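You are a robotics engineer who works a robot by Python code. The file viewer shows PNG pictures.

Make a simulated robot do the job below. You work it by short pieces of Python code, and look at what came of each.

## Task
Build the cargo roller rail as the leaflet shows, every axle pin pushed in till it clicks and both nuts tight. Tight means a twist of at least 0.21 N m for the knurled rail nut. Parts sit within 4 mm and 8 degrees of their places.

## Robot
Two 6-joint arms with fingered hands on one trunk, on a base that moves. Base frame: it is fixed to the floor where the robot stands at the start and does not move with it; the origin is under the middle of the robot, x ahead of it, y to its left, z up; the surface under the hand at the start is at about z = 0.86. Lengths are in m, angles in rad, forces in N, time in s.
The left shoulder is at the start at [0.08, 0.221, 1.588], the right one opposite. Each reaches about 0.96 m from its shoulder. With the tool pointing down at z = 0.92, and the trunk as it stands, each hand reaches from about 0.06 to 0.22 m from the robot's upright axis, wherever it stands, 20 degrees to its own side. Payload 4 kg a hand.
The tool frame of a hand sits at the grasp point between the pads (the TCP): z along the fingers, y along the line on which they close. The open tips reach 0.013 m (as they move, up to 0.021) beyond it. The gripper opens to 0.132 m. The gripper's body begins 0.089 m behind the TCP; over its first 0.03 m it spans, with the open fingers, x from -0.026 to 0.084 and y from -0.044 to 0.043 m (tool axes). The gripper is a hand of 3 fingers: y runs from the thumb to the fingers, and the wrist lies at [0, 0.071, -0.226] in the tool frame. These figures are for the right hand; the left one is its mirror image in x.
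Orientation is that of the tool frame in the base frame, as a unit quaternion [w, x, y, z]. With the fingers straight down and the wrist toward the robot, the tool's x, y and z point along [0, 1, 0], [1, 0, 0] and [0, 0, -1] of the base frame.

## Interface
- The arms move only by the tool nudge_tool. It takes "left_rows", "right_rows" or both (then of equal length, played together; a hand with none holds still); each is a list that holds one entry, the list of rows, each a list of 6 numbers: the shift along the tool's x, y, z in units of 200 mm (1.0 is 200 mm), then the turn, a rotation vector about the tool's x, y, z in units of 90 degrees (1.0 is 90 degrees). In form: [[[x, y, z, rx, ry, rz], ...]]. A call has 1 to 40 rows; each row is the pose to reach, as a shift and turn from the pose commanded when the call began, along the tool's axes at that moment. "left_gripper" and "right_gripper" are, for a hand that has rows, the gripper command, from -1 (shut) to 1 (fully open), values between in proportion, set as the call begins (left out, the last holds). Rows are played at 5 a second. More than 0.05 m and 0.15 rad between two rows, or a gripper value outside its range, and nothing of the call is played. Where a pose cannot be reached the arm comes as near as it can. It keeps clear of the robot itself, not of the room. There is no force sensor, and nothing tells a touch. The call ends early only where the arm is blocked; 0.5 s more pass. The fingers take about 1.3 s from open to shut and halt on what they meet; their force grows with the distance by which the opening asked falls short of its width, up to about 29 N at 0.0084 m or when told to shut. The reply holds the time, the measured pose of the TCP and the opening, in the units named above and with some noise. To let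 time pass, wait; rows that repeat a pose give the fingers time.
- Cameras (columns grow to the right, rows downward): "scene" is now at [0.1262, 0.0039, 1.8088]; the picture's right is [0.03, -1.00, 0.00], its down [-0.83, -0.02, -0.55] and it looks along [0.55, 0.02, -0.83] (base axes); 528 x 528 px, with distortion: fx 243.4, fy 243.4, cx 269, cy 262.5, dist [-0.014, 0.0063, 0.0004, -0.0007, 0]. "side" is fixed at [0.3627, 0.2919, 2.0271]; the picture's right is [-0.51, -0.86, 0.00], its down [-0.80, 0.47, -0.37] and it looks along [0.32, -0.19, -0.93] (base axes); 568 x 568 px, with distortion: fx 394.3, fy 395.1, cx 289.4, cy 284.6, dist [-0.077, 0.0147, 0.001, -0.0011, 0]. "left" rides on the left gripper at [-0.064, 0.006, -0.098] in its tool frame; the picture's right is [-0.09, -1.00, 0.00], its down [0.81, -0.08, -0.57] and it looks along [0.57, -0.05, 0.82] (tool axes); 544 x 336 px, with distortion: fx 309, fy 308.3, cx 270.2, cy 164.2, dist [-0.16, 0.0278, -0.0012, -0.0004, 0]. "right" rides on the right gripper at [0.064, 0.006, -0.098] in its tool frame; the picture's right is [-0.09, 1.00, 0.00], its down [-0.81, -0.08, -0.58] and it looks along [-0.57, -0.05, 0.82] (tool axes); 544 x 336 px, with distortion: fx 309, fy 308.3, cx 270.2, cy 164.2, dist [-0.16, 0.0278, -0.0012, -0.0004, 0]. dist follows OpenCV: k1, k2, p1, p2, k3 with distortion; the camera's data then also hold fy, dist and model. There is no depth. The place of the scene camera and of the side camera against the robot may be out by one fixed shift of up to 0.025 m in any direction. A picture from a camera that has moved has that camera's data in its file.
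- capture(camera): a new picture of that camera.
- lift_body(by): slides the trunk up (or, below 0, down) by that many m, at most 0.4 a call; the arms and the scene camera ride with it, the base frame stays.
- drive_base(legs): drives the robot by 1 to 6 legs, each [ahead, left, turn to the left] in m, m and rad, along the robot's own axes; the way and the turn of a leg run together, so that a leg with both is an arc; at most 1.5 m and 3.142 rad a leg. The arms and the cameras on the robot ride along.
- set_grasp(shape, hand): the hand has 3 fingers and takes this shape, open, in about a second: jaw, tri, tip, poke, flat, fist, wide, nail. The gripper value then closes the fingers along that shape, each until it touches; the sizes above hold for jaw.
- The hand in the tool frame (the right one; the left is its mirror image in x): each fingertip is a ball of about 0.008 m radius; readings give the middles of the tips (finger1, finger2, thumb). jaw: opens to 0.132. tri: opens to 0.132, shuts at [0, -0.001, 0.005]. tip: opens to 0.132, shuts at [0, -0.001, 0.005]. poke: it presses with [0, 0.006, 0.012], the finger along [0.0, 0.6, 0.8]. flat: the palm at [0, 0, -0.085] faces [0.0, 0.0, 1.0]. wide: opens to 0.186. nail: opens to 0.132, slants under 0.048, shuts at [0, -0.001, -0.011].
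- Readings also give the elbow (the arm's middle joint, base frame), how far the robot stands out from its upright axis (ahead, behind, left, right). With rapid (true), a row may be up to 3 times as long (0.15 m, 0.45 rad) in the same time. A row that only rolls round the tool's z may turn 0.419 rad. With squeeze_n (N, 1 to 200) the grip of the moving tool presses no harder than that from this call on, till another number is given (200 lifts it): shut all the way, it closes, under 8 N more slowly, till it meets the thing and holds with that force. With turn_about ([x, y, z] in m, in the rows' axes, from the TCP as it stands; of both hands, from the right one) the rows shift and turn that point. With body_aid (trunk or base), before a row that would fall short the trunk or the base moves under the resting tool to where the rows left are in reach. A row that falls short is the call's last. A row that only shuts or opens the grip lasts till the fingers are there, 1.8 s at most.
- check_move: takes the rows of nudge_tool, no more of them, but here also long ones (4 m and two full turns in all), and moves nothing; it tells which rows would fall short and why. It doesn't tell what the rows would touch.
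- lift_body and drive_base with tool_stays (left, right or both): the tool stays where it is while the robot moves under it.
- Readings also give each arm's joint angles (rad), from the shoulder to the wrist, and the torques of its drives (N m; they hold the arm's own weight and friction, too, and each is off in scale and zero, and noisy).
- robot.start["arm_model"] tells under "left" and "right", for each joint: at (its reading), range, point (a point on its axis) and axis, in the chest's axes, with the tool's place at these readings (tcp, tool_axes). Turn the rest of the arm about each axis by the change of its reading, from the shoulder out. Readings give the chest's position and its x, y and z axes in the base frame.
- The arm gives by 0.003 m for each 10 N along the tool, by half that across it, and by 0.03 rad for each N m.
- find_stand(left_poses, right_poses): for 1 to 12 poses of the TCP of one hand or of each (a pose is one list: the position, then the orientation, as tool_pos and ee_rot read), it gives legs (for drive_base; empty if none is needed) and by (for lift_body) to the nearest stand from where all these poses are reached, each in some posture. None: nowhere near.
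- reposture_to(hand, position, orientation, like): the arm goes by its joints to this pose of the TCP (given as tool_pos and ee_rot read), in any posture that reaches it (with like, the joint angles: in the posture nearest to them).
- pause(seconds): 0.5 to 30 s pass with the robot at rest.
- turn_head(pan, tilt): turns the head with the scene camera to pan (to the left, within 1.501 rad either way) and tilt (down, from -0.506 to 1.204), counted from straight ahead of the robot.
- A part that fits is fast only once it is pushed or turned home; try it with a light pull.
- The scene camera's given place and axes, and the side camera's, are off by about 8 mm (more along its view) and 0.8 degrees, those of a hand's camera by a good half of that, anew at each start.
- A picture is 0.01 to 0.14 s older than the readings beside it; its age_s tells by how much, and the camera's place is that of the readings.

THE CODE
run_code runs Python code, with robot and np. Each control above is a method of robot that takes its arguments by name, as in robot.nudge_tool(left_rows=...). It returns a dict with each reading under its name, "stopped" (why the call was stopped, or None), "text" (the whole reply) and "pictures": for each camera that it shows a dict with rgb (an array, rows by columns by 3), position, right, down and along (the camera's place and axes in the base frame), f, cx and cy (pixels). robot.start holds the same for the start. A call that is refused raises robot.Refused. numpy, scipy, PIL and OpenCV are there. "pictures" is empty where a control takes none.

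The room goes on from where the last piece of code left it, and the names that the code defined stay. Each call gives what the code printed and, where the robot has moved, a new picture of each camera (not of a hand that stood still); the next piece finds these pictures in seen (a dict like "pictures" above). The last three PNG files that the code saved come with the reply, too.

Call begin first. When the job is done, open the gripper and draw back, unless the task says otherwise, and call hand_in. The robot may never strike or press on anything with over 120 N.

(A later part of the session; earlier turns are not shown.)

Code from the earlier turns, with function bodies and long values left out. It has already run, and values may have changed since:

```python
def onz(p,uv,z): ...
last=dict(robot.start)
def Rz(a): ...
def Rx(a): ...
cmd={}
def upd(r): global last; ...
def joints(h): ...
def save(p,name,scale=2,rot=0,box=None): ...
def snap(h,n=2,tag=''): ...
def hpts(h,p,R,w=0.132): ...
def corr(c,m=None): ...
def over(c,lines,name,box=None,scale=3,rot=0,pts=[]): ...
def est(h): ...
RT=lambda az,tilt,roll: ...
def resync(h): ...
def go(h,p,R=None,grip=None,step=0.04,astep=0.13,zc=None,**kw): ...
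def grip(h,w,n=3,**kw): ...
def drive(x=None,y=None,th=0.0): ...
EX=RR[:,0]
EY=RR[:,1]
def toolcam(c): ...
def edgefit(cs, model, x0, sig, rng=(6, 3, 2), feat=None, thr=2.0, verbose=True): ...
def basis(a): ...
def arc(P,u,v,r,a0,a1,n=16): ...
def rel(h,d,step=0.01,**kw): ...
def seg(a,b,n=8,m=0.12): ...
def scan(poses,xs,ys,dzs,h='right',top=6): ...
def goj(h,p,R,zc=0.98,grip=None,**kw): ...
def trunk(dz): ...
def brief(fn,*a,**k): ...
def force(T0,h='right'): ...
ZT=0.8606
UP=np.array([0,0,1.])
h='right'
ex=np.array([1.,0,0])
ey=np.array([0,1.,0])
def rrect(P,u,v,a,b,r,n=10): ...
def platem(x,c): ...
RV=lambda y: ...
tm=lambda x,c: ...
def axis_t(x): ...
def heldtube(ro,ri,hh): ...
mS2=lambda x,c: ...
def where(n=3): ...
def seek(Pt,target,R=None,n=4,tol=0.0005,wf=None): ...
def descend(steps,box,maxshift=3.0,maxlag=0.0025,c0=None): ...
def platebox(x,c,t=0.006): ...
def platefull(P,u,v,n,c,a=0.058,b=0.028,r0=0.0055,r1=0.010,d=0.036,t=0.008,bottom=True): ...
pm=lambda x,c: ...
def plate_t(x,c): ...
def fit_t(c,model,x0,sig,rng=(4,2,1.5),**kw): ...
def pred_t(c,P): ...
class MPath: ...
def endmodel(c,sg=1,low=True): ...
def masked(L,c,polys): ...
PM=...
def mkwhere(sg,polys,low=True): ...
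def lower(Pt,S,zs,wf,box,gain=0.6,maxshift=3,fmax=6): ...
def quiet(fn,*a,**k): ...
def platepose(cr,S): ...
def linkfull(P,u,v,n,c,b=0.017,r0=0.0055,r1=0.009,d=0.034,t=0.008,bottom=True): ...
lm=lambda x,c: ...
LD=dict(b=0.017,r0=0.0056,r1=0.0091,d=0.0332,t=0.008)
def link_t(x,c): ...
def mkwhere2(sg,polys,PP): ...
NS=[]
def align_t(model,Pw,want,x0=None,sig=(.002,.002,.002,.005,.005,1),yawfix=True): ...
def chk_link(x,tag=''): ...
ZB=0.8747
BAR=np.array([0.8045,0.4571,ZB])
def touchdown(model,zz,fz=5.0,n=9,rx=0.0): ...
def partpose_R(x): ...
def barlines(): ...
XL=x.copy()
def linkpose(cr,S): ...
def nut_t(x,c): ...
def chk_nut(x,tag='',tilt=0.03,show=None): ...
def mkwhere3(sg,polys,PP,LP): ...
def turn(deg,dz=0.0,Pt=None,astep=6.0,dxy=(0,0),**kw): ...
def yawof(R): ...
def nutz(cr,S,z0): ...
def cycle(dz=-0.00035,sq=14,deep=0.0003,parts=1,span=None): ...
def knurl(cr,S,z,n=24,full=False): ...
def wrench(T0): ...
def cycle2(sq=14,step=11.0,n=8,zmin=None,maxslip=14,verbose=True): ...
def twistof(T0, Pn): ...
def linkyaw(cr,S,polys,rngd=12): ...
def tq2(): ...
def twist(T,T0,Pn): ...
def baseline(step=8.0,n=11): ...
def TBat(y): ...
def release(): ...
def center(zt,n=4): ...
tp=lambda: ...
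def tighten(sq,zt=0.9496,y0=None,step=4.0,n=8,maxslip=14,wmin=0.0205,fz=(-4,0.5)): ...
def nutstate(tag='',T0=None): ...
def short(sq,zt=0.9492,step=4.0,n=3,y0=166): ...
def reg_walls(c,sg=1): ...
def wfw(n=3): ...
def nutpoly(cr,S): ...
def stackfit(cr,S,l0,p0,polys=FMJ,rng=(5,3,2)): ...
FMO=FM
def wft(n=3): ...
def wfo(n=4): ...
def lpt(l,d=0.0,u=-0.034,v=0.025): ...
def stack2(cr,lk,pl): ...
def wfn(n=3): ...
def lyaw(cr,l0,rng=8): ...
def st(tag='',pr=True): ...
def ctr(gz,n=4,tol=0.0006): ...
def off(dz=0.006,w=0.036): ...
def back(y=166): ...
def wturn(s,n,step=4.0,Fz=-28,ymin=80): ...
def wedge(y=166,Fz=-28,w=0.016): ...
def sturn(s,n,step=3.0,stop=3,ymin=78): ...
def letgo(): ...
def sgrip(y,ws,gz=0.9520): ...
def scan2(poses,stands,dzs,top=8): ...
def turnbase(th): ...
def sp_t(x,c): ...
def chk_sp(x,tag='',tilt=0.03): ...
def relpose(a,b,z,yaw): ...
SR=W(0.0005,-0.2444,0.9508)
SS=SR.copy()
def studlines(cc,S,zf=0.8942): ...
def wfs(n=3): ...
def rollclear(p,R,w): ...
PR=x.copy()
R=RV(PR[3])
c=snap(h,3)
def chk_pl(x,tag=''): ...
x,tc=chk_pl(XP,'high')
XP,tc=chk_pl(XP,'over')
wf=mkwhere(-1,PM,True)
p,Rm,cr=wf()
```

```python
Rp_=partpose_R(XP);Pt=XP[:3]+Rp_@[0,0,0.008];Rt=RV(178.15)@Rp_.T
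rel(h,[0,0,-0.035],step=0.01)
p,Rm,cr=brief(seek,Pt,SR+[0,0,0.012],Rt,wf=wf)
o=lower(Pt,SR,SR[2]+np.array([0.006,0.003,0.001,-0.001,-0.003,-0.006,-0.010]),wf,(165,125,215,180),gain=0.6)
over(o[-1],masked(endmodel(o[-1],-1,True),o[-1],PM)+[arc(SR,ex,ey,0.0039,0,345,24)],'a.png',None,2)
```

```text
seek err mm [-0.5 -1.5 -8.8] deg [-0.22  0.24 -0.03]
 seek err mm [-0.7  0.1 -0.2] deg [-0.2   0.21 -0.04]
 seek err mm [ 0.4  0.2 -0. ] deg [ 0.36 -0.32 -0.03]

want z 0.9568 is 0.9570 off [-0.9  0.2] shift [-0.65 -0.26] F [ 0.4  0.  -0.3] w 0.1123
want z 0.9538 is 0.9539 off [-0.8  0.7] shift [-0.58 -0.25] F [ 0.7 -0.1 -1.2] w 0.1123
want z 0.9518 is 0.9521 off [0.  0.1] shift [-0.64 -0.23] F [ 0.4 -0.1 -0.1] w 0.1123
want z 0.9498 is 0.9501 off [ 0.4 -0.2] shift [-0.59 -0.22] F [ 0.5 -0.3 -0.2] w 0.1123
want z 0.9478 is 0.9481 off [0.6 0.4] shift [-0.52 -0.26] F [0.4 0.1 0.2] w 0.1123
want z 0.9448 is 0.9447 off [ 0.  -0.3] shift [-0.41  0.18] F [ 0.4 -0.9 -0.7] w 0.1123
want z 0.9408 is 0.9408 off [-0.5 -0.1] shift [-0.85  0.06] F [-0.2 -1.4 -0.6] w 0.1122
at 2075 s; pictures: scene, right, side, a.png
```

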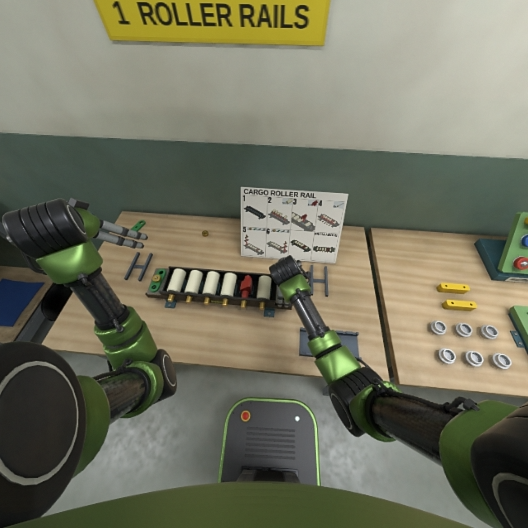

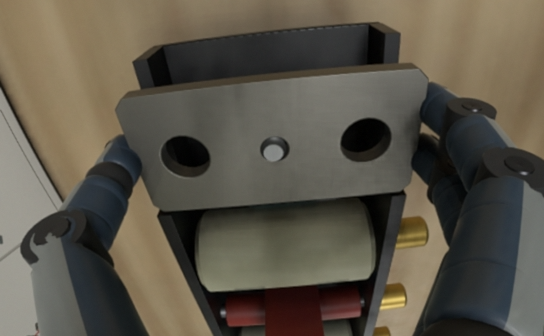

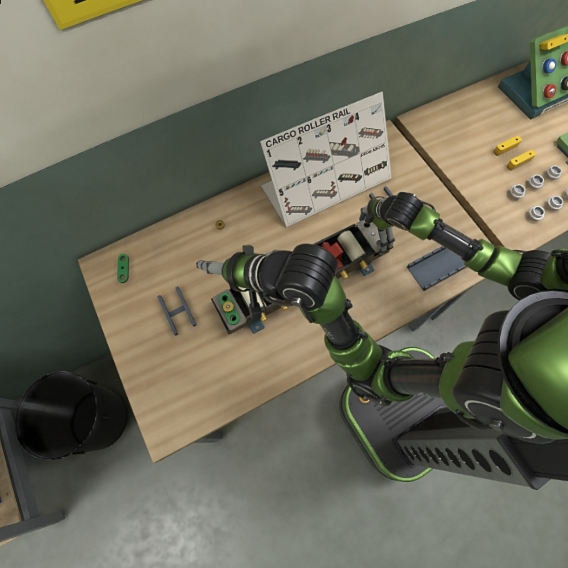

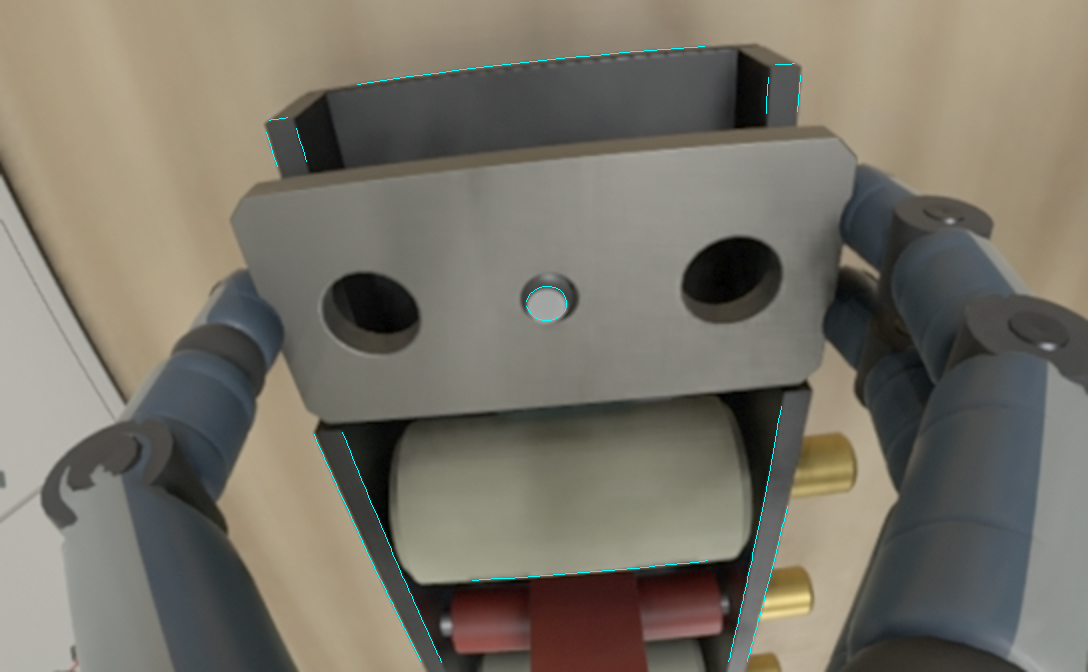

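```python
o=lower(Pt,SR,np.array([0.936,0.931,0.927,0.9245,0.9225,0.921]),wf,(165,125,215,180),gain=0.5,fmax=5)
x,tc=chk_pl(XP,'low')
```

```text
want z 0.9360 is 0.9367 off [-0.3 -0.1] shift [ 0.1  -0.13] F [0.4 0.6 0. ] w 0.1122
want z 0.9310 is 0.9315 off [-0.1 -0. ] shift [ 0.07 -0.05] F [ 0.5  0.4 -0. ] w 0.1122
want z 0.9270 is 0.9276 off [-0.7  0.1] shift [-0.19  0.07] F [ 0.1  0.1 -0.1] w 0.1122
want z 0.9245 is 0.9253 off [-0.3  0. ] shift [-0.08  0.02] F [ 0.4  0.5 -0. ] w 0.1122
want z 0.9225 is 0.9229 off [-0.3  0. ] shift [-0.12  0.  ] F [0.1 0.6 0.3] w 0.1122
want z 0.9210 is 0.9206 off [-0.2 -0.1] shift [0.05 0.01] F [ 0.   0.5 -0.1] w 0.1122
low [-0.0003  0.0002 -0.0014  0.0063 -0.0186 -0.2139] 0.1122 [[62.4, 6.3], [62.4, 5.7], [-64.2, 5.1]]
at 2079 s; pictures: scene, right, side
```

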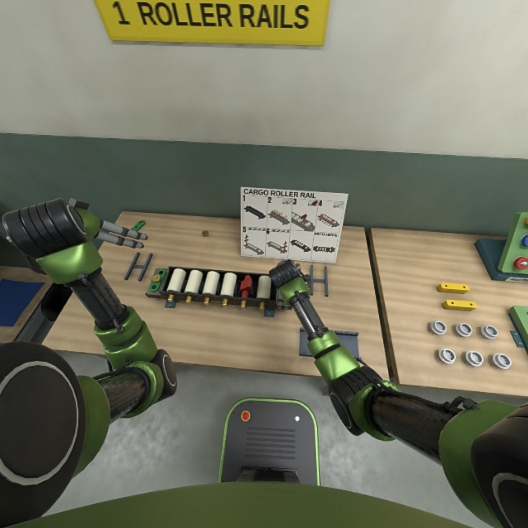

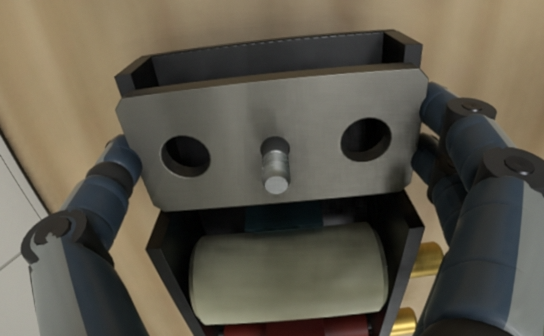

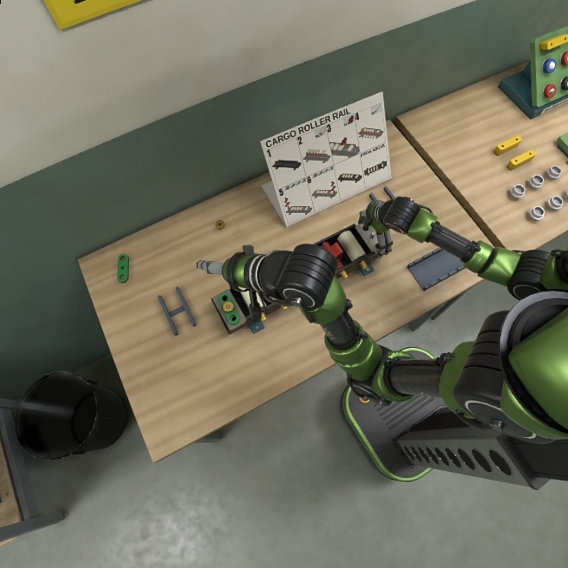

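```python
rel(h,[0,0,-0.0005]);grip(h,0.0,1,squeeze_n=5);grip(h,0.132,4,squeeze_n=200);rel(h,[0,0,0.04],step=0.01)
upd(robot.pause(seconds=0.5));p,Rm,cr=mkwhere(-1,FMO if 'FMO' in globals() else [],True)()
PPR=platepose(cr,SR)
over(cr,platefull(PPR[:3],Rz(PPR[3])@EX,Rz(PPR[3])@EY,UP,cr)+endmodel(cr,-1,True),'a.png',None,2)
print(LD,BAR,ZB,XL,np.round(NS,4) if isinstance(NS,np.ndarray) else type(NS))
```

```text
reg mm [-0.2  0.9  0.7] deg [-0.02 -0.02 -0.  ]
fit n 162 med px 0.23 inl 0.87
plate [ 0.0006 -0.2445  0.9288] yaw -0.14
{'b': 0.017, 'r0': 0.0056, 'r1': 0.0091, 'd': 0.0332, 't': 0.008} [0.8045 0.4571 0.8747] 0.8747 [ 0.0002 -0.0006 -0.0004  0.0034  0.007  -0.0285] <class 'list'>
at 2084 s; pictures: scene, right, side, a.png
```

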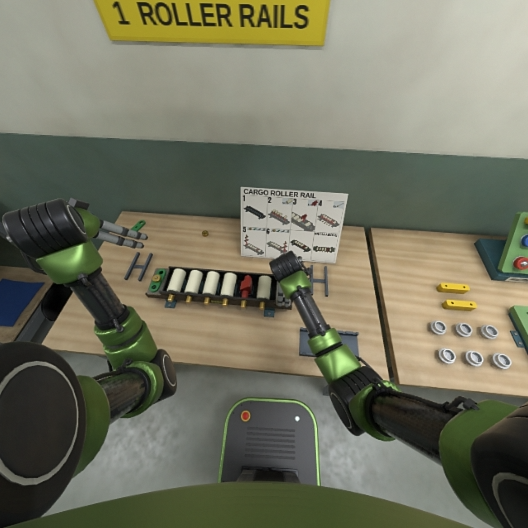

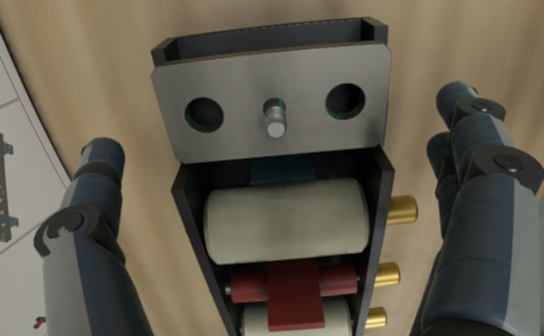

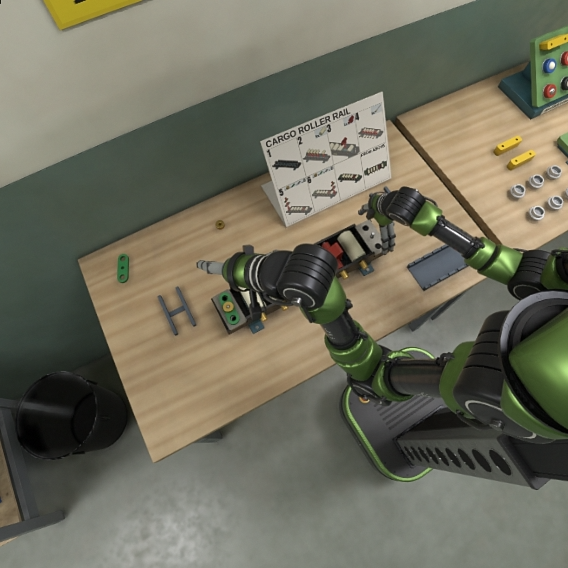

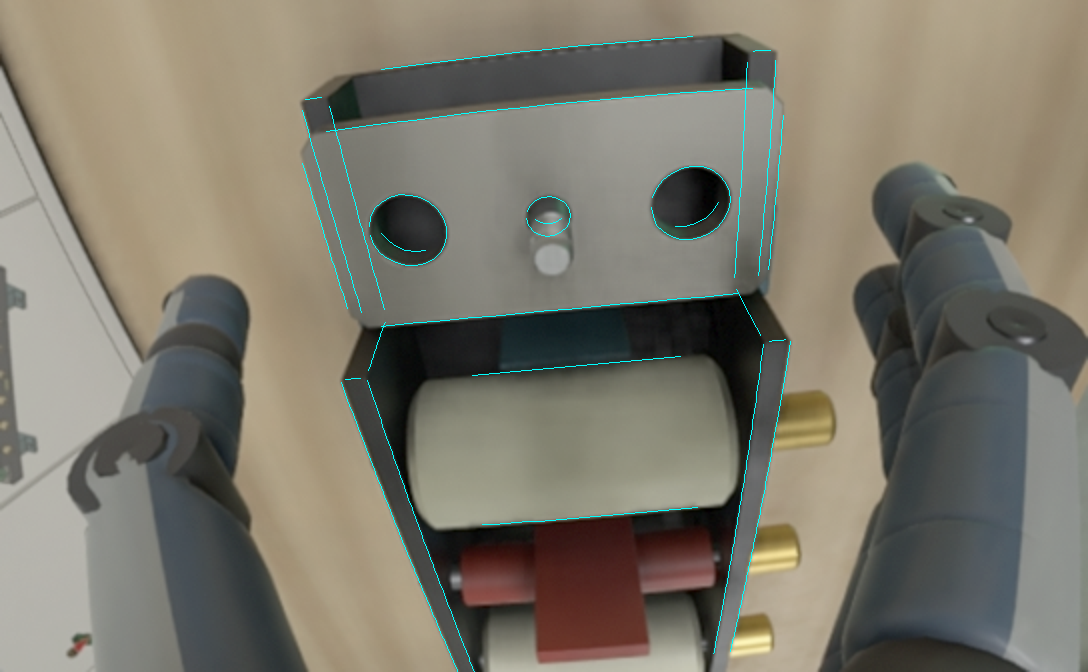

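```python
rel(h,[0,0,0.09],step=0.03)
g1=np.array([1.069,0.521,0.875]);g2=np.array([0.86,0.535,0.875])
stands=[(bx,by,th) for bx,by in((0.28,0.28),(0.25,0.25),(0.2,0.4),(0.19,0.5)) for th in(40,50,60)]
scan2([(g1,RV(150)),(g1+[0,0,0.08],RV(150)),((g1+g2)/2,RV(165)),(g2,RV(178))],stands,[-0.2,-0.16,-0.12])
for yw in(150,240):
    X,r=hpts(h,g1,RV(yw),0.12 if yw==150 else 0.045);print(yw,(X[:,0]+r).max())
```

```text
(0.56, 0.28, 0.28, 60, -0.16, 'elbow z 1.06', [0.47, 0.63, 0.0, 0.91, -0.65, -1.25, -1.93])
(0.52, 0.28, 0.28, 50, -0.2, 'elbow z 1.03', [0.26, 0.74, 0.0, 0.83, -0.65, -1.3, -1.91])
(0.48, 0.28, 0.28, 60, -0.2, 'elbow z 1.02', [0.47, 0.62, 0.0, 1.05, -0.63, -1.35, -2.01])
(0.44, 0.25, 0.25, 60, -0.2, 'elbow z 1.03', [0.46, 0.79, 0.0, 0.74, -0.65, -1.25, -1.91])
(0.43, 0.28, 0.28, 60, -0.12, 'elbow z 1.10', [0.47, 0.67, 0.0, 0.73, -0.68, -1.14, -1.83])
(0.41, 0.2, 0.4, 50, -0.2, 'elbow z 1.02', [0.48, 0.81, 0.0, 0.71, -0.6, -1.12, -2.08])
(0.39, 0.2, 0.4, 60, -0.16, 'elbow z 1.06', [0.71, 0.72, 0.0, 0.76, -0.59, -1.06, -2.1])
(0.35, 0.2, 0.4, 60, -0.2, 'elbow z 1.02', [0.71, 0.69, 0.0, 0.92, -0.56, -1.18, -2.18])

150 1.1402916512459884
240 1.145425625842204
at 2085 s; pictures: scene, right, side
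```

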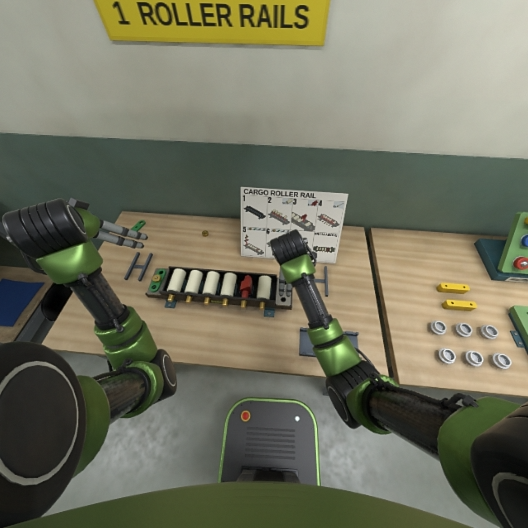

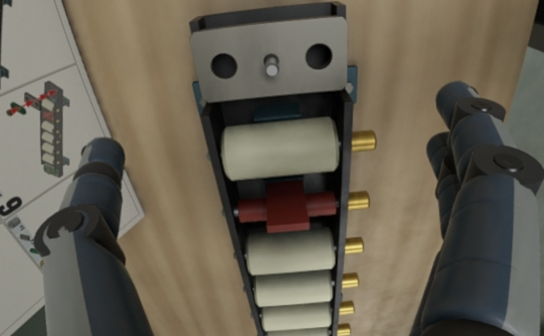

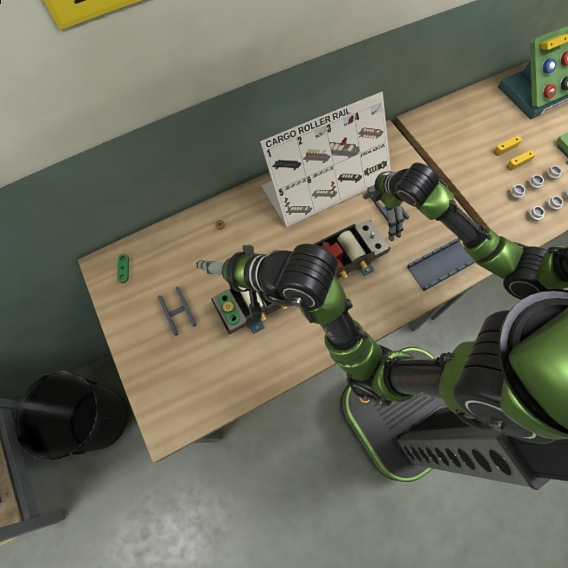

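```python
b1=np.array([0.895,0.454,0.885]);b2=np.array([0.8045,0.4571,0.885])
stands=[(bx,by,th) for bx,by in((0.28,0.28),(0.25,0.30),(0.22,0.36),(0.2,0.45),(0.19,0.55)) for th in(30,45,60)]
scan2([(g1,RV(240)),(g1+[0,0,0.08],RV(240)),(b1,RV(268)),(b1+[0,0,0.05],RV(268))],stands,[-0.2,-0.16,-0.12])
scan2([(g1,RV(240)),(g1+[0,0,0.08],RV(240)),(b2,RV(268)),(b2+[0,0,0.05],RV(268))],stands,[-0.2,-0.16,-0.12])
pl_=np.r_[SR[:2],0.94]
scan([(pl_,RV(268.15)),(pl_+[0,0,0.08],RV(268.15))],[0.08,0.12,0.16,0.2],np.round(np.arange(-0.3,0.25,0.06),2),[-0.06,-0.03],top=6)
```

```text
(0.46, 0.28, 0.28, 60, -0.12, 'elbow z 1.10', [0.64, 0.57, 0.0, 0.91, 0.49, -0.94, 2.32])
(0.45, 0.28, 0.28, 45, -0.16, 'elbow z 1.07', [0.31, 0.72, 0.0, 0.75, 0.45, -0.91, 2.4])
(0.43, 0.25, 0.3, 60, -0.12, 'elbow z 1.10', [0.69, 0.66, 0.0, 0.75, 0.54, -0.91, 2.22])
(0.36, 0.28, 0.28, 45, -0.2, 'elbow z 1.03', [0.31, 0.69, 0.0, 0.92, 0.41, -1.04, 2.47])
(0.36, 0.28, 0.28, 60, -0.16, 'elbow z 1.06', [0.64, 0.54, 0.0, 1.06, 0.45, -1.06, 2.39])
(0.34, 0.25, 0.3, 45, -0.2, 'elbow z 1.04', [0.36, 0.78, 0.0, 0.77, 0.46, -1.0, 2.38])
(0.34, 0.25, 0.3, 60, -0.16, 'elbow z 1.06', [0.69, 0.62, 0.0, 0.93, 0.49, -1.04, 2.31])
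(0.34, 0.22, 0.36, 60, -0.12, 'elbow z 1.10', [0.8, 0.72, 0.0, 0.64, 0.61, -0.93, 2.07])

(0.5, 0.28, 0.28, 60, -0.12, 'elbow z 1.09', [0.64, 0.57, 0.0, 0.91, 0.49, -0.94, 2.32])
(0.45, 0.28, 0.28, 45, -0.16, 'elbow z 1.05', [0.31, 0.72, 0.0, 0.75, 0.45, -0.91, 2.4])
(0.45, 0.25, 0.3, 60, -0.12, 'elbow z 1.09', [0.69, 0.66, 0.0, 0.75, 0.54, -0.91, 2.22])
(0.4, 0.28, 0.28, 60, -0.16, 'elbow z 1.05', [0.64, 0.54, 0.0, 1.06, 0.45, -1.06, 2.39])
(0.36, 0.28, 0.28, 45, -0.2, 'elbow z 1.01', [0.31, 0.69, 0.0, 0.92, 0.41, -1.04, 2.47])
(0.35, 0.25, 0.3, 60, -0.16, 'elbow z 1.05', [0.69, 0.62, 0.0, 0.93, 0.49, -1.04, 2.31])
(0.34, 0.22, 0.36, 60, -0.12, 'elbow z 1.09', [0.8, 0.72, 0.0, 0.64, 0.61, -0.93, 2.07])
(0.33, 0.25, 0.3, 45, -0.2, 'elbow z 1.02', [0.36, 0.78, 0.0, 0.77, 0.46, -1.0, 2.38])

(np.float64(0.62), 0.16, np.float64(-0.3), -0.03, 'elbow z 1.24', [-0.46, 0.51, 0.0, 0.92, 0.67, -1.15, 1.87])
(np.float64(0.62), 0.2, np.float64(-0.3), -0.03, 'elbow z 1.22', [-0.49, 0.38, 0.0, 1.12, 0.64, -1.19, 1.95])
(np.float64(0.58), 0.16, np.float64(-0.3), -0.06, 'elbow z 1.21', [-0.46, 0.49, 0.0, 1.05, 0.64, -1.24, 1.94])
(np.float64(0.56), 0.16, np.float64(-0.24), -0.03, 'elbow z 1.23', [-0.36, 0.42, 0.0, 1.06, 0.67, -1.26, 1.82])
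(np.float64(0.55), 0.2, np.float64(-0.3), -0.06, 'elbow z 1.19', [-0.49, 0.37, 0.0, 1.23, 0.62, -1.27, 2.01])
(np.float64(0.53), 0.12, np.float64(-0.24), -0.06, 'elbow z 1.22', [-0.33, 0.54, 0.0, 0.96, 0.68, -1.29, 1.81])

at 2085 s; pictures: none, as the robot has not moved
```

```python
go(h,cmd[h][0]+[0,0,0.03],RV(130),zc=1.03);goj(h,[0.76,-0.36,1.15],RT(5,35,100),zc=1.03)
drive(0.10,0.24)
goj(h,[0.72,0.04,1.18],RT(0,30,-90),zc=1.05);print(np.round(joints(h),2))
turnbase(60);drive(0.275,0.275);trunk(-0.12);resync(h);print(np.round(cmd[h][0],3),last['left_tool_pos'],last['right_elbow'])
```

```text
drive None [0.1037, 0.2481, 0.02] [0.1065, 0.2509, 1.5458]
[ 0.16  0.25  0.    2.    0.78 -1.76  1.59]
turn None [0.104, 0.2492, 1.048]
drive None [0.2759, 0.2758, 1.047] [0.2742, 0.2768, 1.546]
lift None [0.2745, 0.278, 1.4657]
[0.769 0.693 1.101] [0.1733, 0.9081, 1.2277] [0.5847, 0.3326, 1.1136]
at 2108 s; pictures: scene, right, left, side
```

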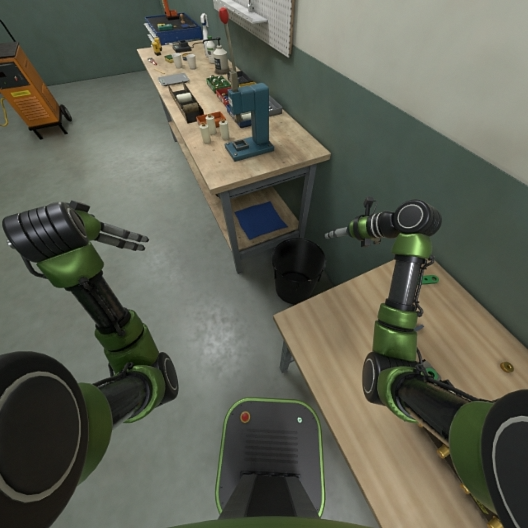

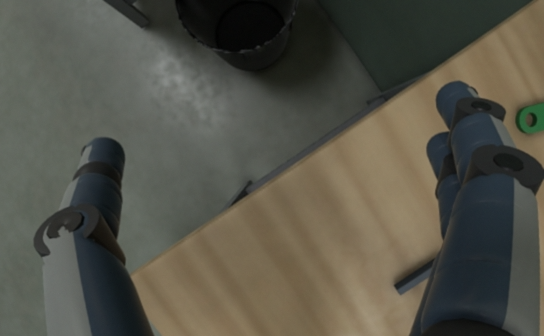

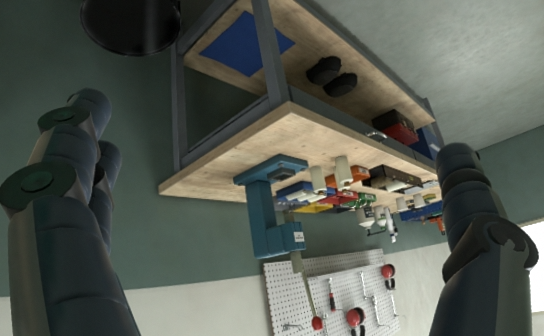

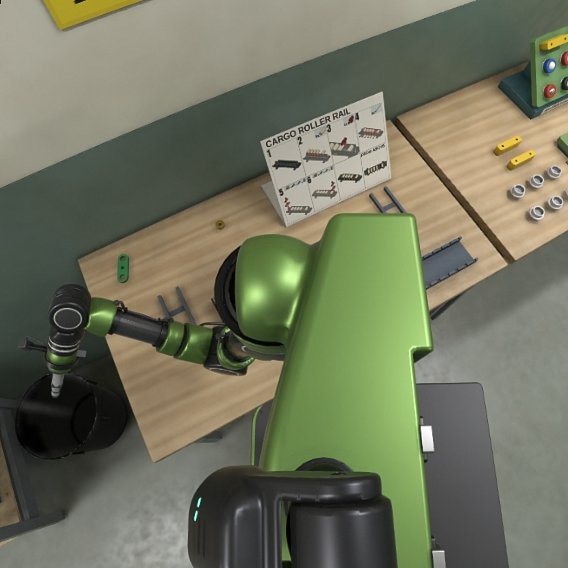

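```python
sc_=seen['scene']
print('wall foot',[np.round(onz(sc_,uv,0.0),3) for uv in((340,268),)],'table back',[np.round(onz(sc_,uv,ZT),3) for uv in((436,259),(525,338))])
goj(h,[0.86,0.50,1.02],RV(262),zc=0.99);go(h,[0.85,0.457,0.95],RV(268),zc=0.93)
upd(robot.pause(seconds=0.6));c=snap(h,3);cb=corr(c);print(last['right_elbow'])
def barm(x,c):
    u,v=Rz(x[3])@ex,Rz(x[3])@ey;P=np.array([x[0],x[1],x[2]]);L=[]
    for o in(0,-x[6]):
        for s in(1,-1): L.append(seg(P+(o+s*x[4])*v,P+(o+s*x[4])*v+x[5]*u,30,0.03))
        for e in(0,x[5]): L.append(seg(P+(o+x[4])*v+e*u,P+(o-x[4])*v+e*u,5,0.2))
    return L
x=edgefit([cb],lambda x,c:masked(barm(x,c),c,FMO),[0.777,0.458,ZB,-1.85,0.005,0.14,0.06],[.002,.002,.0005,1,.0005,.005,.001],rng=(5,3,2));print(np.round(x,4));XB=x.copy()
over(cb,barm(x,cb),'a.png',None,2)
go(h,[1.03,0.53,0.98],RV(245),zc=0.93);upd(robot.pause(seconds=0.6));c=snap(h,3);cc=corr(c)
lmm=lambda x,c:linkfull(x[:3],Rz(x[3])@ex,Rz(x[3])@ey,UP,c,**LD)
x=edgefit([cc],lmm,[1.069,0.521,ZT+0.008,-30],[.004,.004,.0007,6],rng=(12,8,4,2));print(np.round(x,4));G1p=x.copy()
over(cc,lmm(x,cc),'b.png',None,2)
```

```text
wall foot [array([1.357, 1.047, 0.   ])] table back [array([1.216, 0.553, 0.861]), array([1.219, 0.18 , 0.861])]
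[0.5412, 0.2476, 1.0939]
fit n 114 med px 0.20 inl 0.96
[ 0.7783  0.458   0.8747 -1.9351  0.0049  0.14    0.0606]
fit n 86 med px 0.24 inl 0.86
[  1.068    0.5199   0.8701 -22.5541]
at 2114 s; pictures: scene, right, side, a.png, b.png
```

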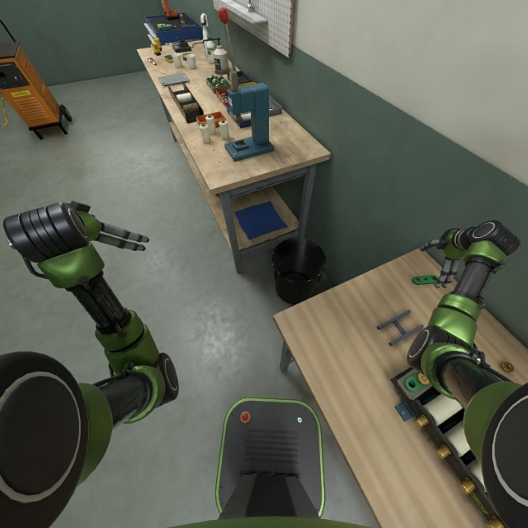

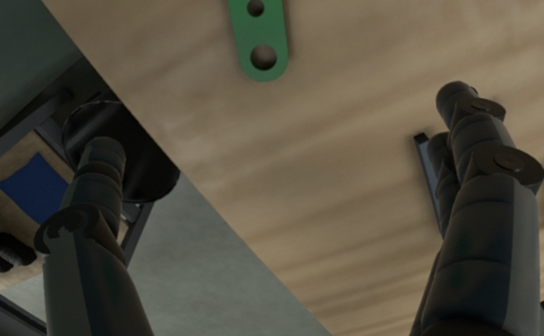

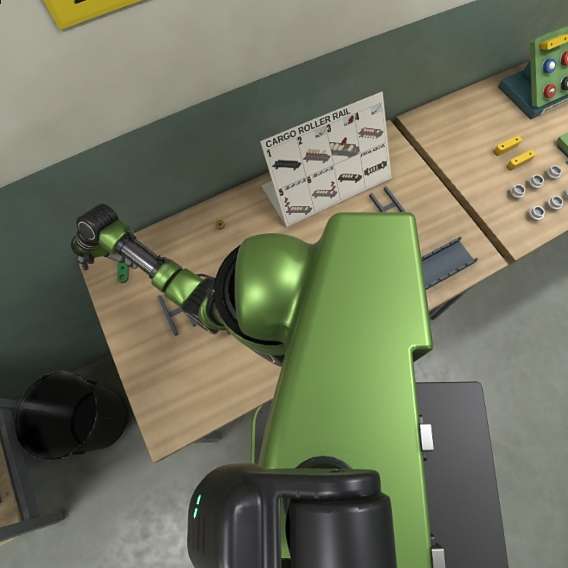

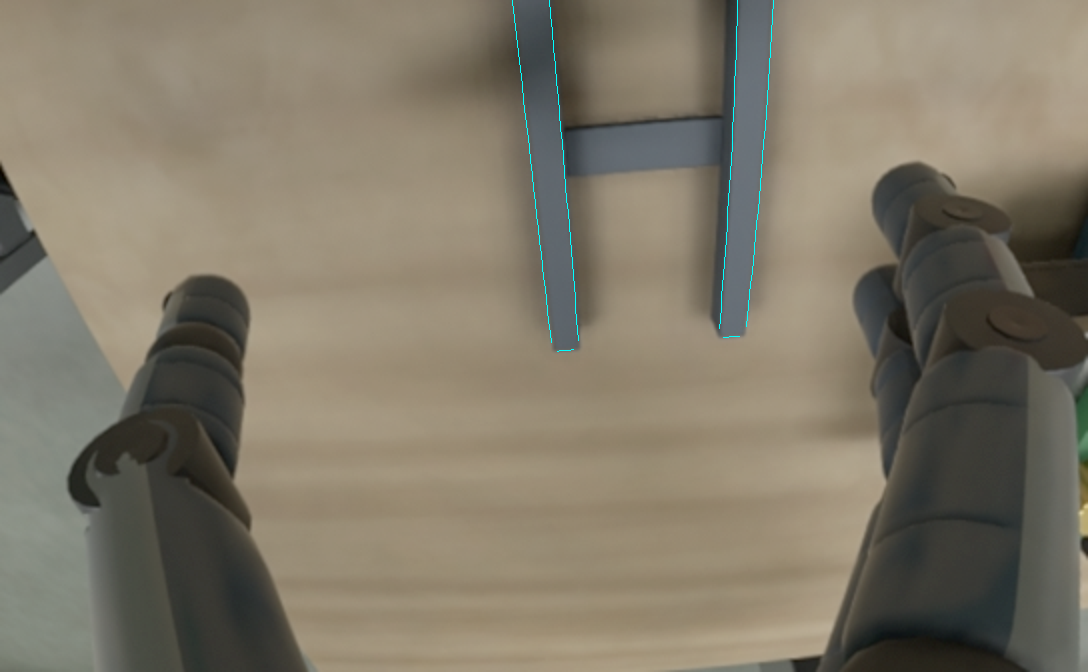

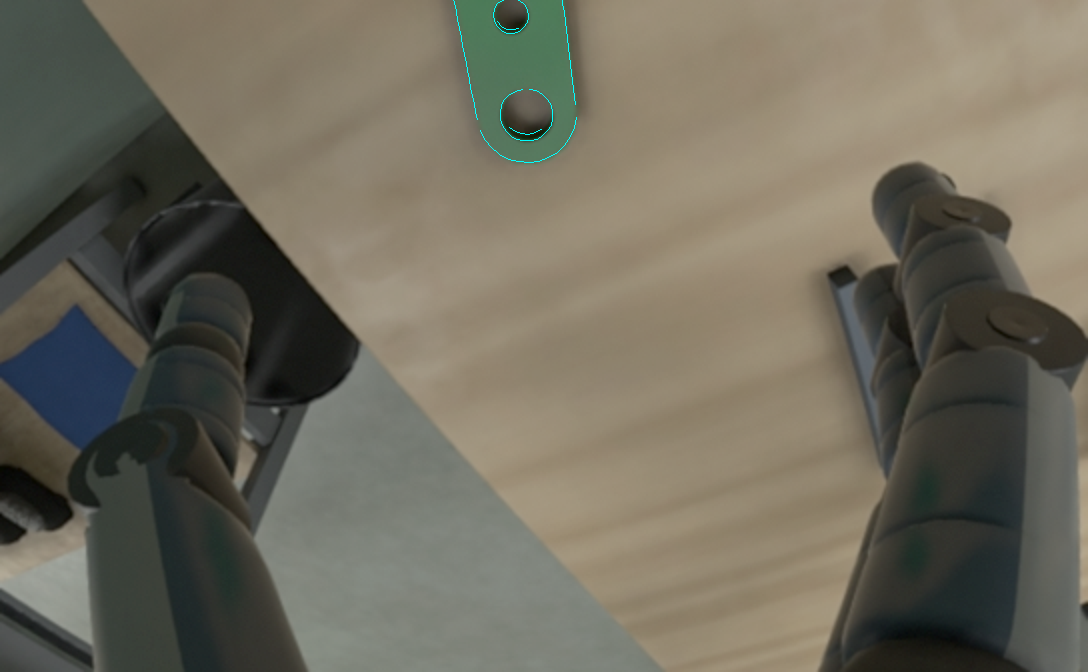

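```python
R=RV(270+G1p[3])@Rx(-2.7)
go(h,np.r_[G1p[:2],0.935],R,zc=0.915)
r=upd(robot.set_grasp(shape='nail',hand='right'));grip(h,0.045,5,squeeze_n=200);print(last['right_shape'],last['right_grip_width'],np.round(np.array(last['right_fingertips'])*1000,1).tolist())
x=align_t(link_t,G1p[:3],[0,-0.0005-0.035*np.sin(np.radians(2.7)),0.035],x0=np.r_[pred_t(snap(h,1),G1p[:3]),np.radians(2.7),0,0])
x=align_t(link_t,G1p[:3],[0,-0.0005-0.012*np.sin(np.radians(2.7)),0.012],x0=np.r_[0,-0.002,0.035,np.radians(2.7),0,0])
upd(robot.pause(seconds=0.6));c=snap(h,3);x,tc=fit_t(c,link_t,np.r_[0,-0.001,0.012,np.radians(2.7),0,0],[.002,.002,.002,.02,.02,1]);print(np.round(x,4),est(h)[0]);over(tc,link_t(x,tc),'a.png',None,2)
```

```text
nail 0.0451 [[11.9, 31.5, -10.7], [-12.2, 30.9, -11.3], [-0.5, -31.8, -12.3]]
fit n 150 med px 0.22 inl 0.91
[-0.0003 -0.0029  0.0631  0.048   0.0012  0.1301]
fit n 150 med px 0.24 inl 0.87
[ 0.0007  0.0002  0.0356  0.0468  0.0031 -0.2727]
fit n 151 med px 0.23 inl 0.86
[-0.0012 -0.0015  0.0123  0.0589  0.0029  0.2302] [1.0694 0.5182 0.8833]
at 2125 s; pictures: scene, right, side, a.png
```

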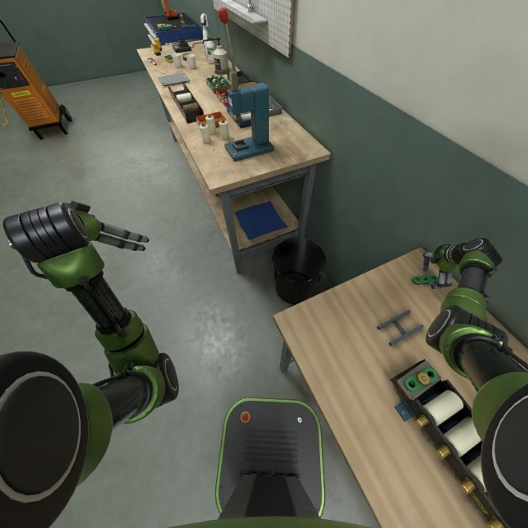

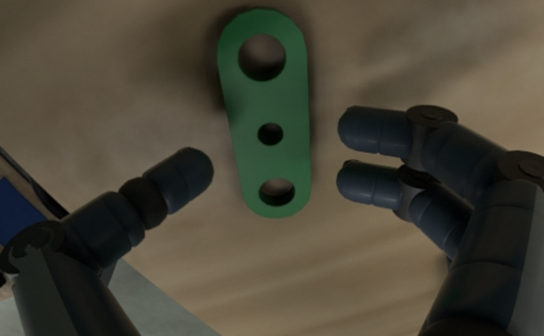

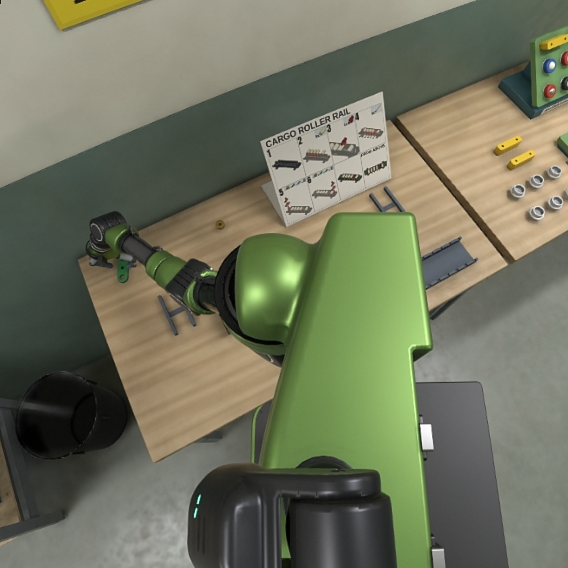

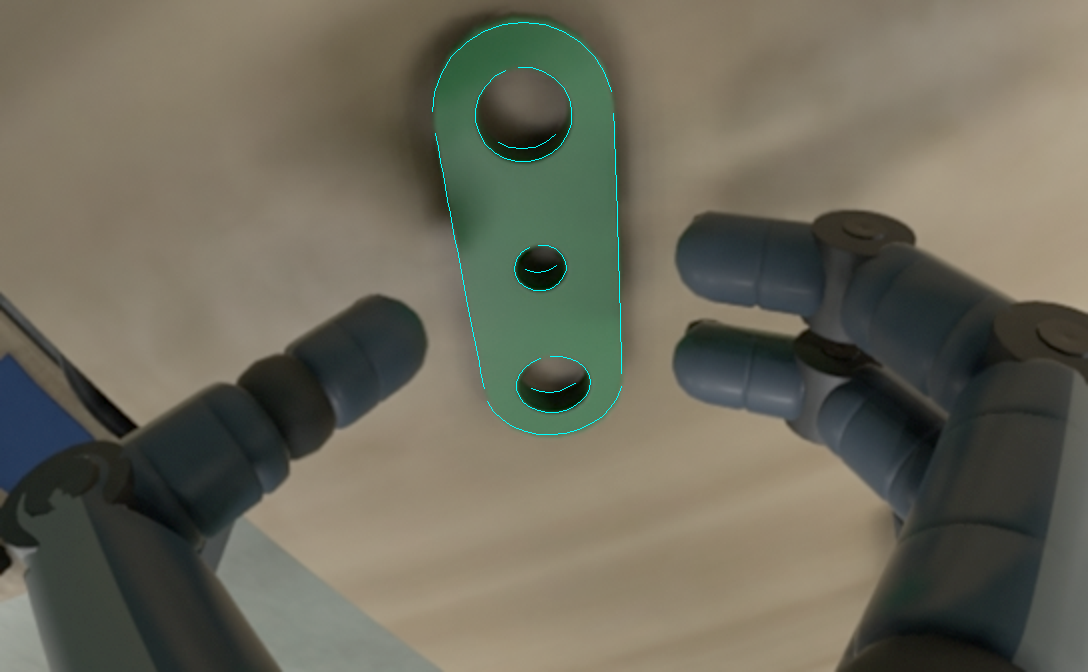

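```python
go(h,cmd[h][0]+cmd[h][1]@np.r_[x[0],x[1]-0.0,x[2]+0.005],step=0.006)
x,T0=touchdown(link_t,-0.005,fz=4.0,n=10,rx=0.05)
c=snap(h,2);save(c,'a.png',2)
```

```text
[-0.0001  0.0001 -0.0048  0.0504  0.0019  0.2319] [0. 0. 0.] [-0.0107 -0.0113 -0.0123] z 0.8643
[ 0.0001  0.0002 -0.0052  0.0502  0.0016  0.2228] [ 0.7  0.8 -1.2] [-0.0107 -0.0113 -0.0123] z 0.8645
[ 0.0005 -0.0003 -0.0072  0.0506  0.0015  0.2603] [-0.4 -0.3  0.2] [-0.0107 -0.0113 -0.0123] z 0.8629
[ 0.001  -0.0003 -0.0076  0.0501  0.0029  0.2363] [ 0.4  0.8 -0.7] [-0.0107 -0.0113 -0.0123] z 0.8626
[ 0.0011 -0.0001 -0.008   0.0509  0.002   0.2816] [ 0.1  0.2 -0.6] [-0.0107 -0.0113 -0.0123] z 0.8626
[ 0.0014 -0.0007 -0.0091  0.0509  0.0031  0.2497] [ 0.7  0.3 -1.3] [-0.0107 -0.0113 -0.0123] z 0.8611
[ 0.0008 -0.0006 -0.0091  0.0491  0.0026  0.2339] [ 0.5  0.6 -2.7] [-0.0107 -0.0113 -0.012 ] z 0.8609
[ 0.001  -0.0003 -0.0095  0.0496  0.0031  0.2778] [ 0.1  0.  -4. ] [-0.0107 -0.0113 -0.012 ] z 0.8608
[ 0.0009 -0.0004 -0.0096  0.0497  0.0012  0.2126] [-0.4 -0.6 -5.4] [-0.0107 -0.0113 -0.012 ] z 0.8596
at 2130 s; pictures: scene, right, side, a.png
```

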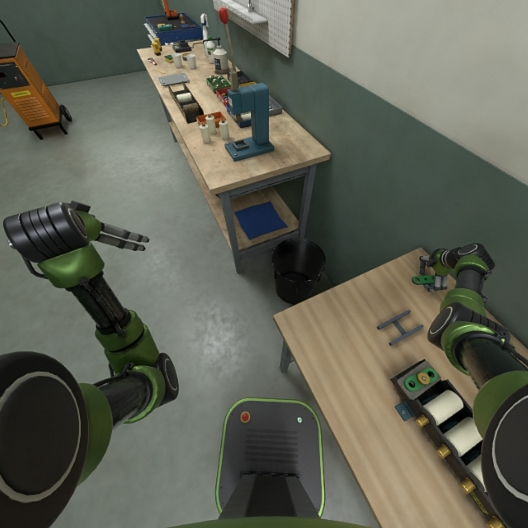

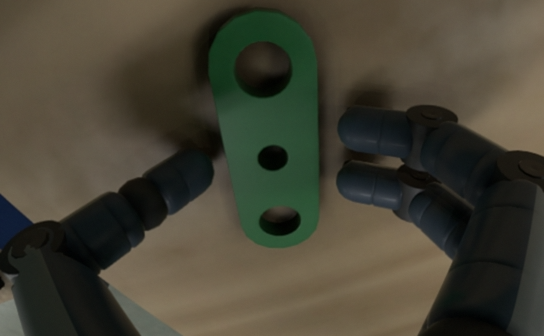

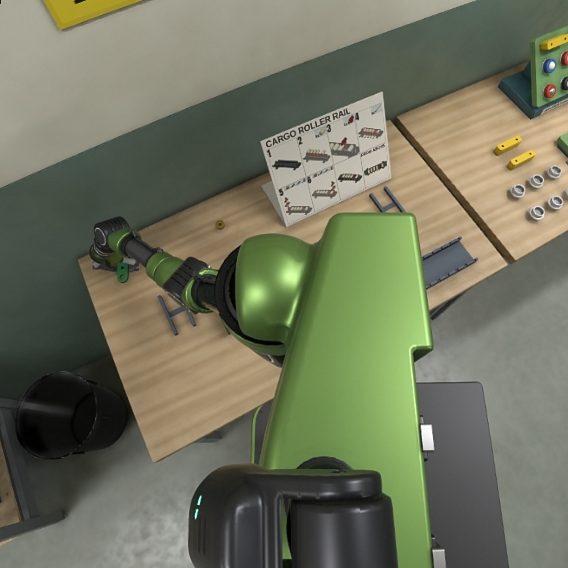

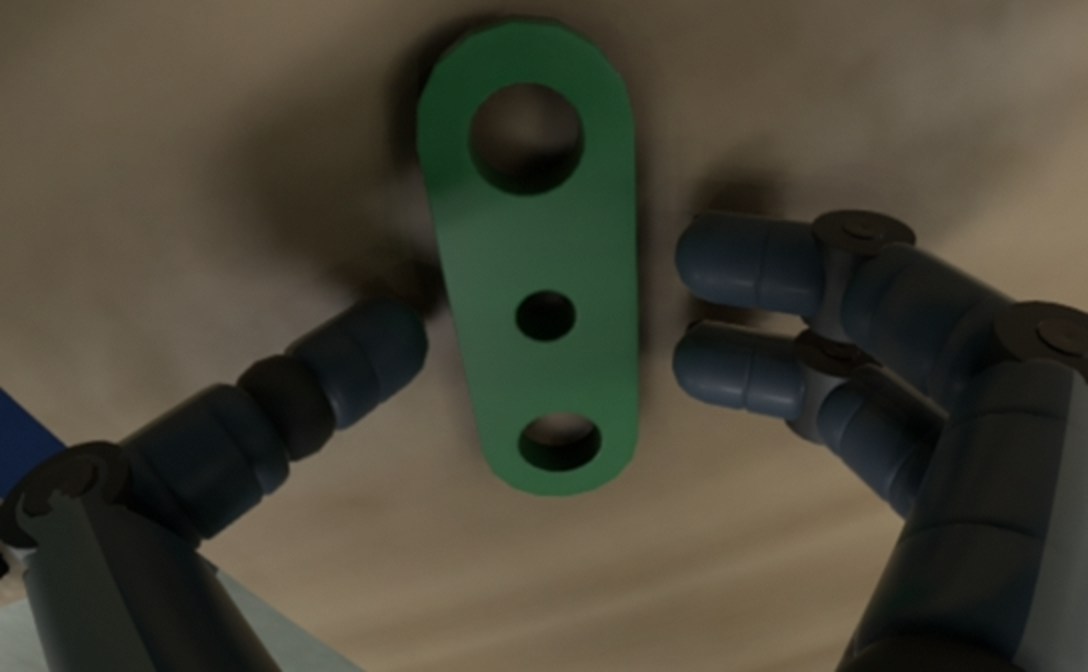

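```python
grip(h,0.0,6,squeeze_n=5);x=chk_link(x,'5N');print(np.round(force(T0),1))
rel(h,[0,0,0.004],step=0.002);x=chk_link(x,'up4');print(np.round(force(T0),1))
rel(h,[0,0,0.004],step=0.002);x=chk_link(x,'up8');print(np.round(force(T0),1),est(h)[0])
c=snap(h,2);tc=toolcam(c);over(tc,link_t(x,tc),'a.png',None,2)
```

```text
5N [ 0.0012 -0.0008 -0.0104  0.0416  0.0024  0.2329] [[21.7, -10.5], [21.7, -10.4], [-24.9, -11.4]] 0.0307
[-0.7 -1.5 -4.4]
up4 [ 0.0012 -0.0006 -0.0097  0.0449  0.0033  0.146 ] [[21.7, -10.5], [21.7, -10.4], [-24.4, -12.3]] 0.0299
[ 0.6  0.2 -0.3]
up8 [ 0.0012 -0.0007 -0.0098  0.0318  0.0051  0.1819] [[21.7, -10.5], [21.7, -10.4], [-24.4, -12.3]] 0.0299
[-0.4 -0.3  0.7] [1.0681 0.5186 0.8666]
at 2134 s; pictures: scene, right, side, a.png
```

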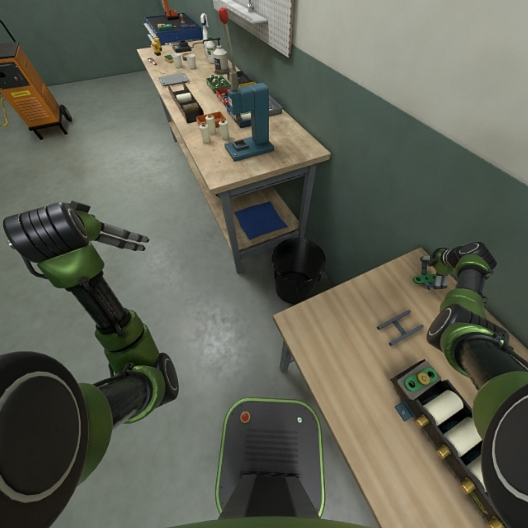

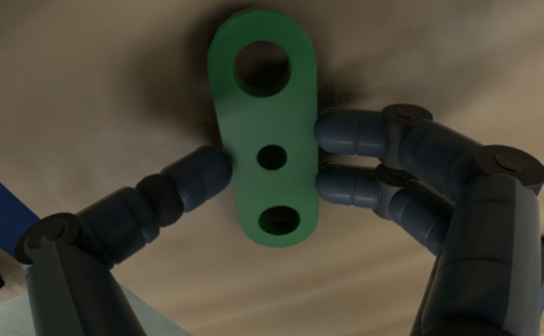

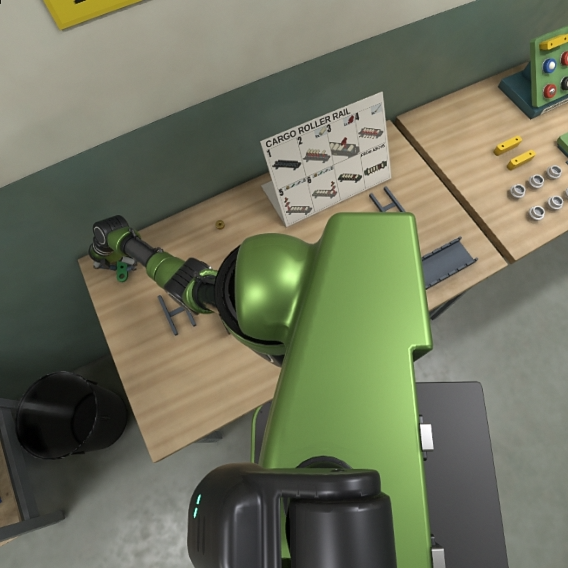

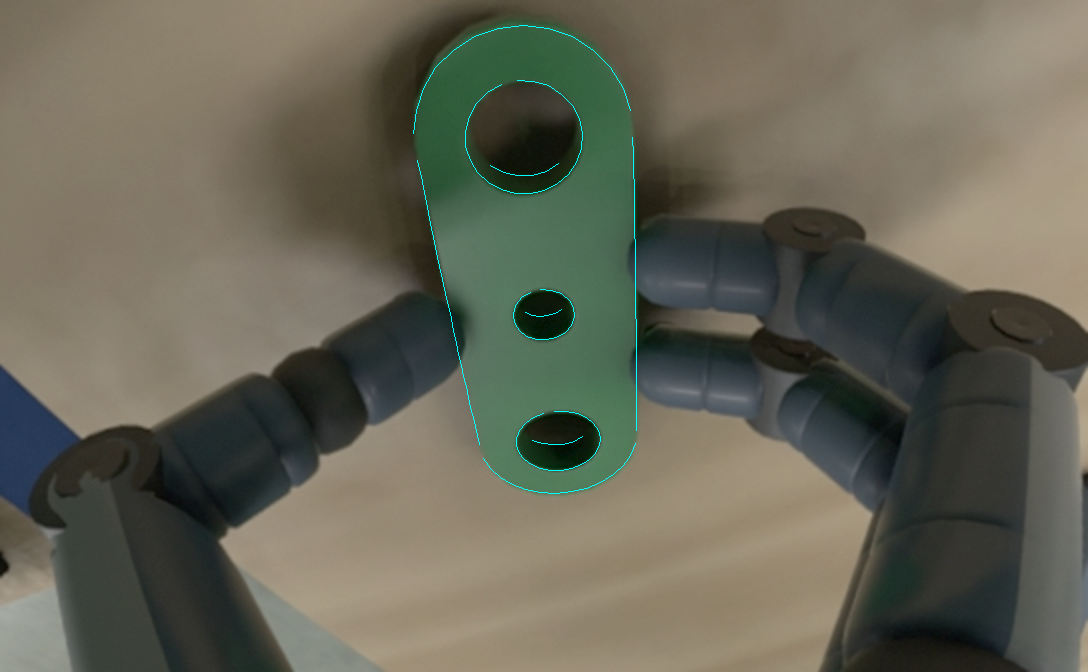

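```python
z=cmd[h][0][2]
go(h,[0.95,0.53,z],RV(258)@Rx(-2.7),step=0.01,astep=0.03);x=chk_link(x,'half');print(est(h)[0])
go(h,[0.82,0.53,z],RV(268.1)@Rx(-2.7),step=0.01,astep=0.03);x=chk_link(x,'near');print(est(h)[0],last['right_elbow'])
c=snap(h,2);tc=toolcam(c);over(tc,link_t(x,tc),'a.png',None,2)
```

```text
half [ 0.0012 -0.0007 -0.0096  0.0288  0.0034  0.119 ] [[21.7, -10.5], [21.7, -10.4], [-24.4, -12.3]] 0.0298
[0.9496 0.5316 0.8671]
near [ 0.0003 -0.0014 -0.0082 -0.1832 -0.0334  1.6607] [[2.9, -12.2], [2.8, -12.4], [-7.1, -13.3]] 0.0
[0.822  0.5297 0.8656] [0.5448, 0.2613, 1.0909]
at 2141 s; pictures: scene, right, side, a.png
```

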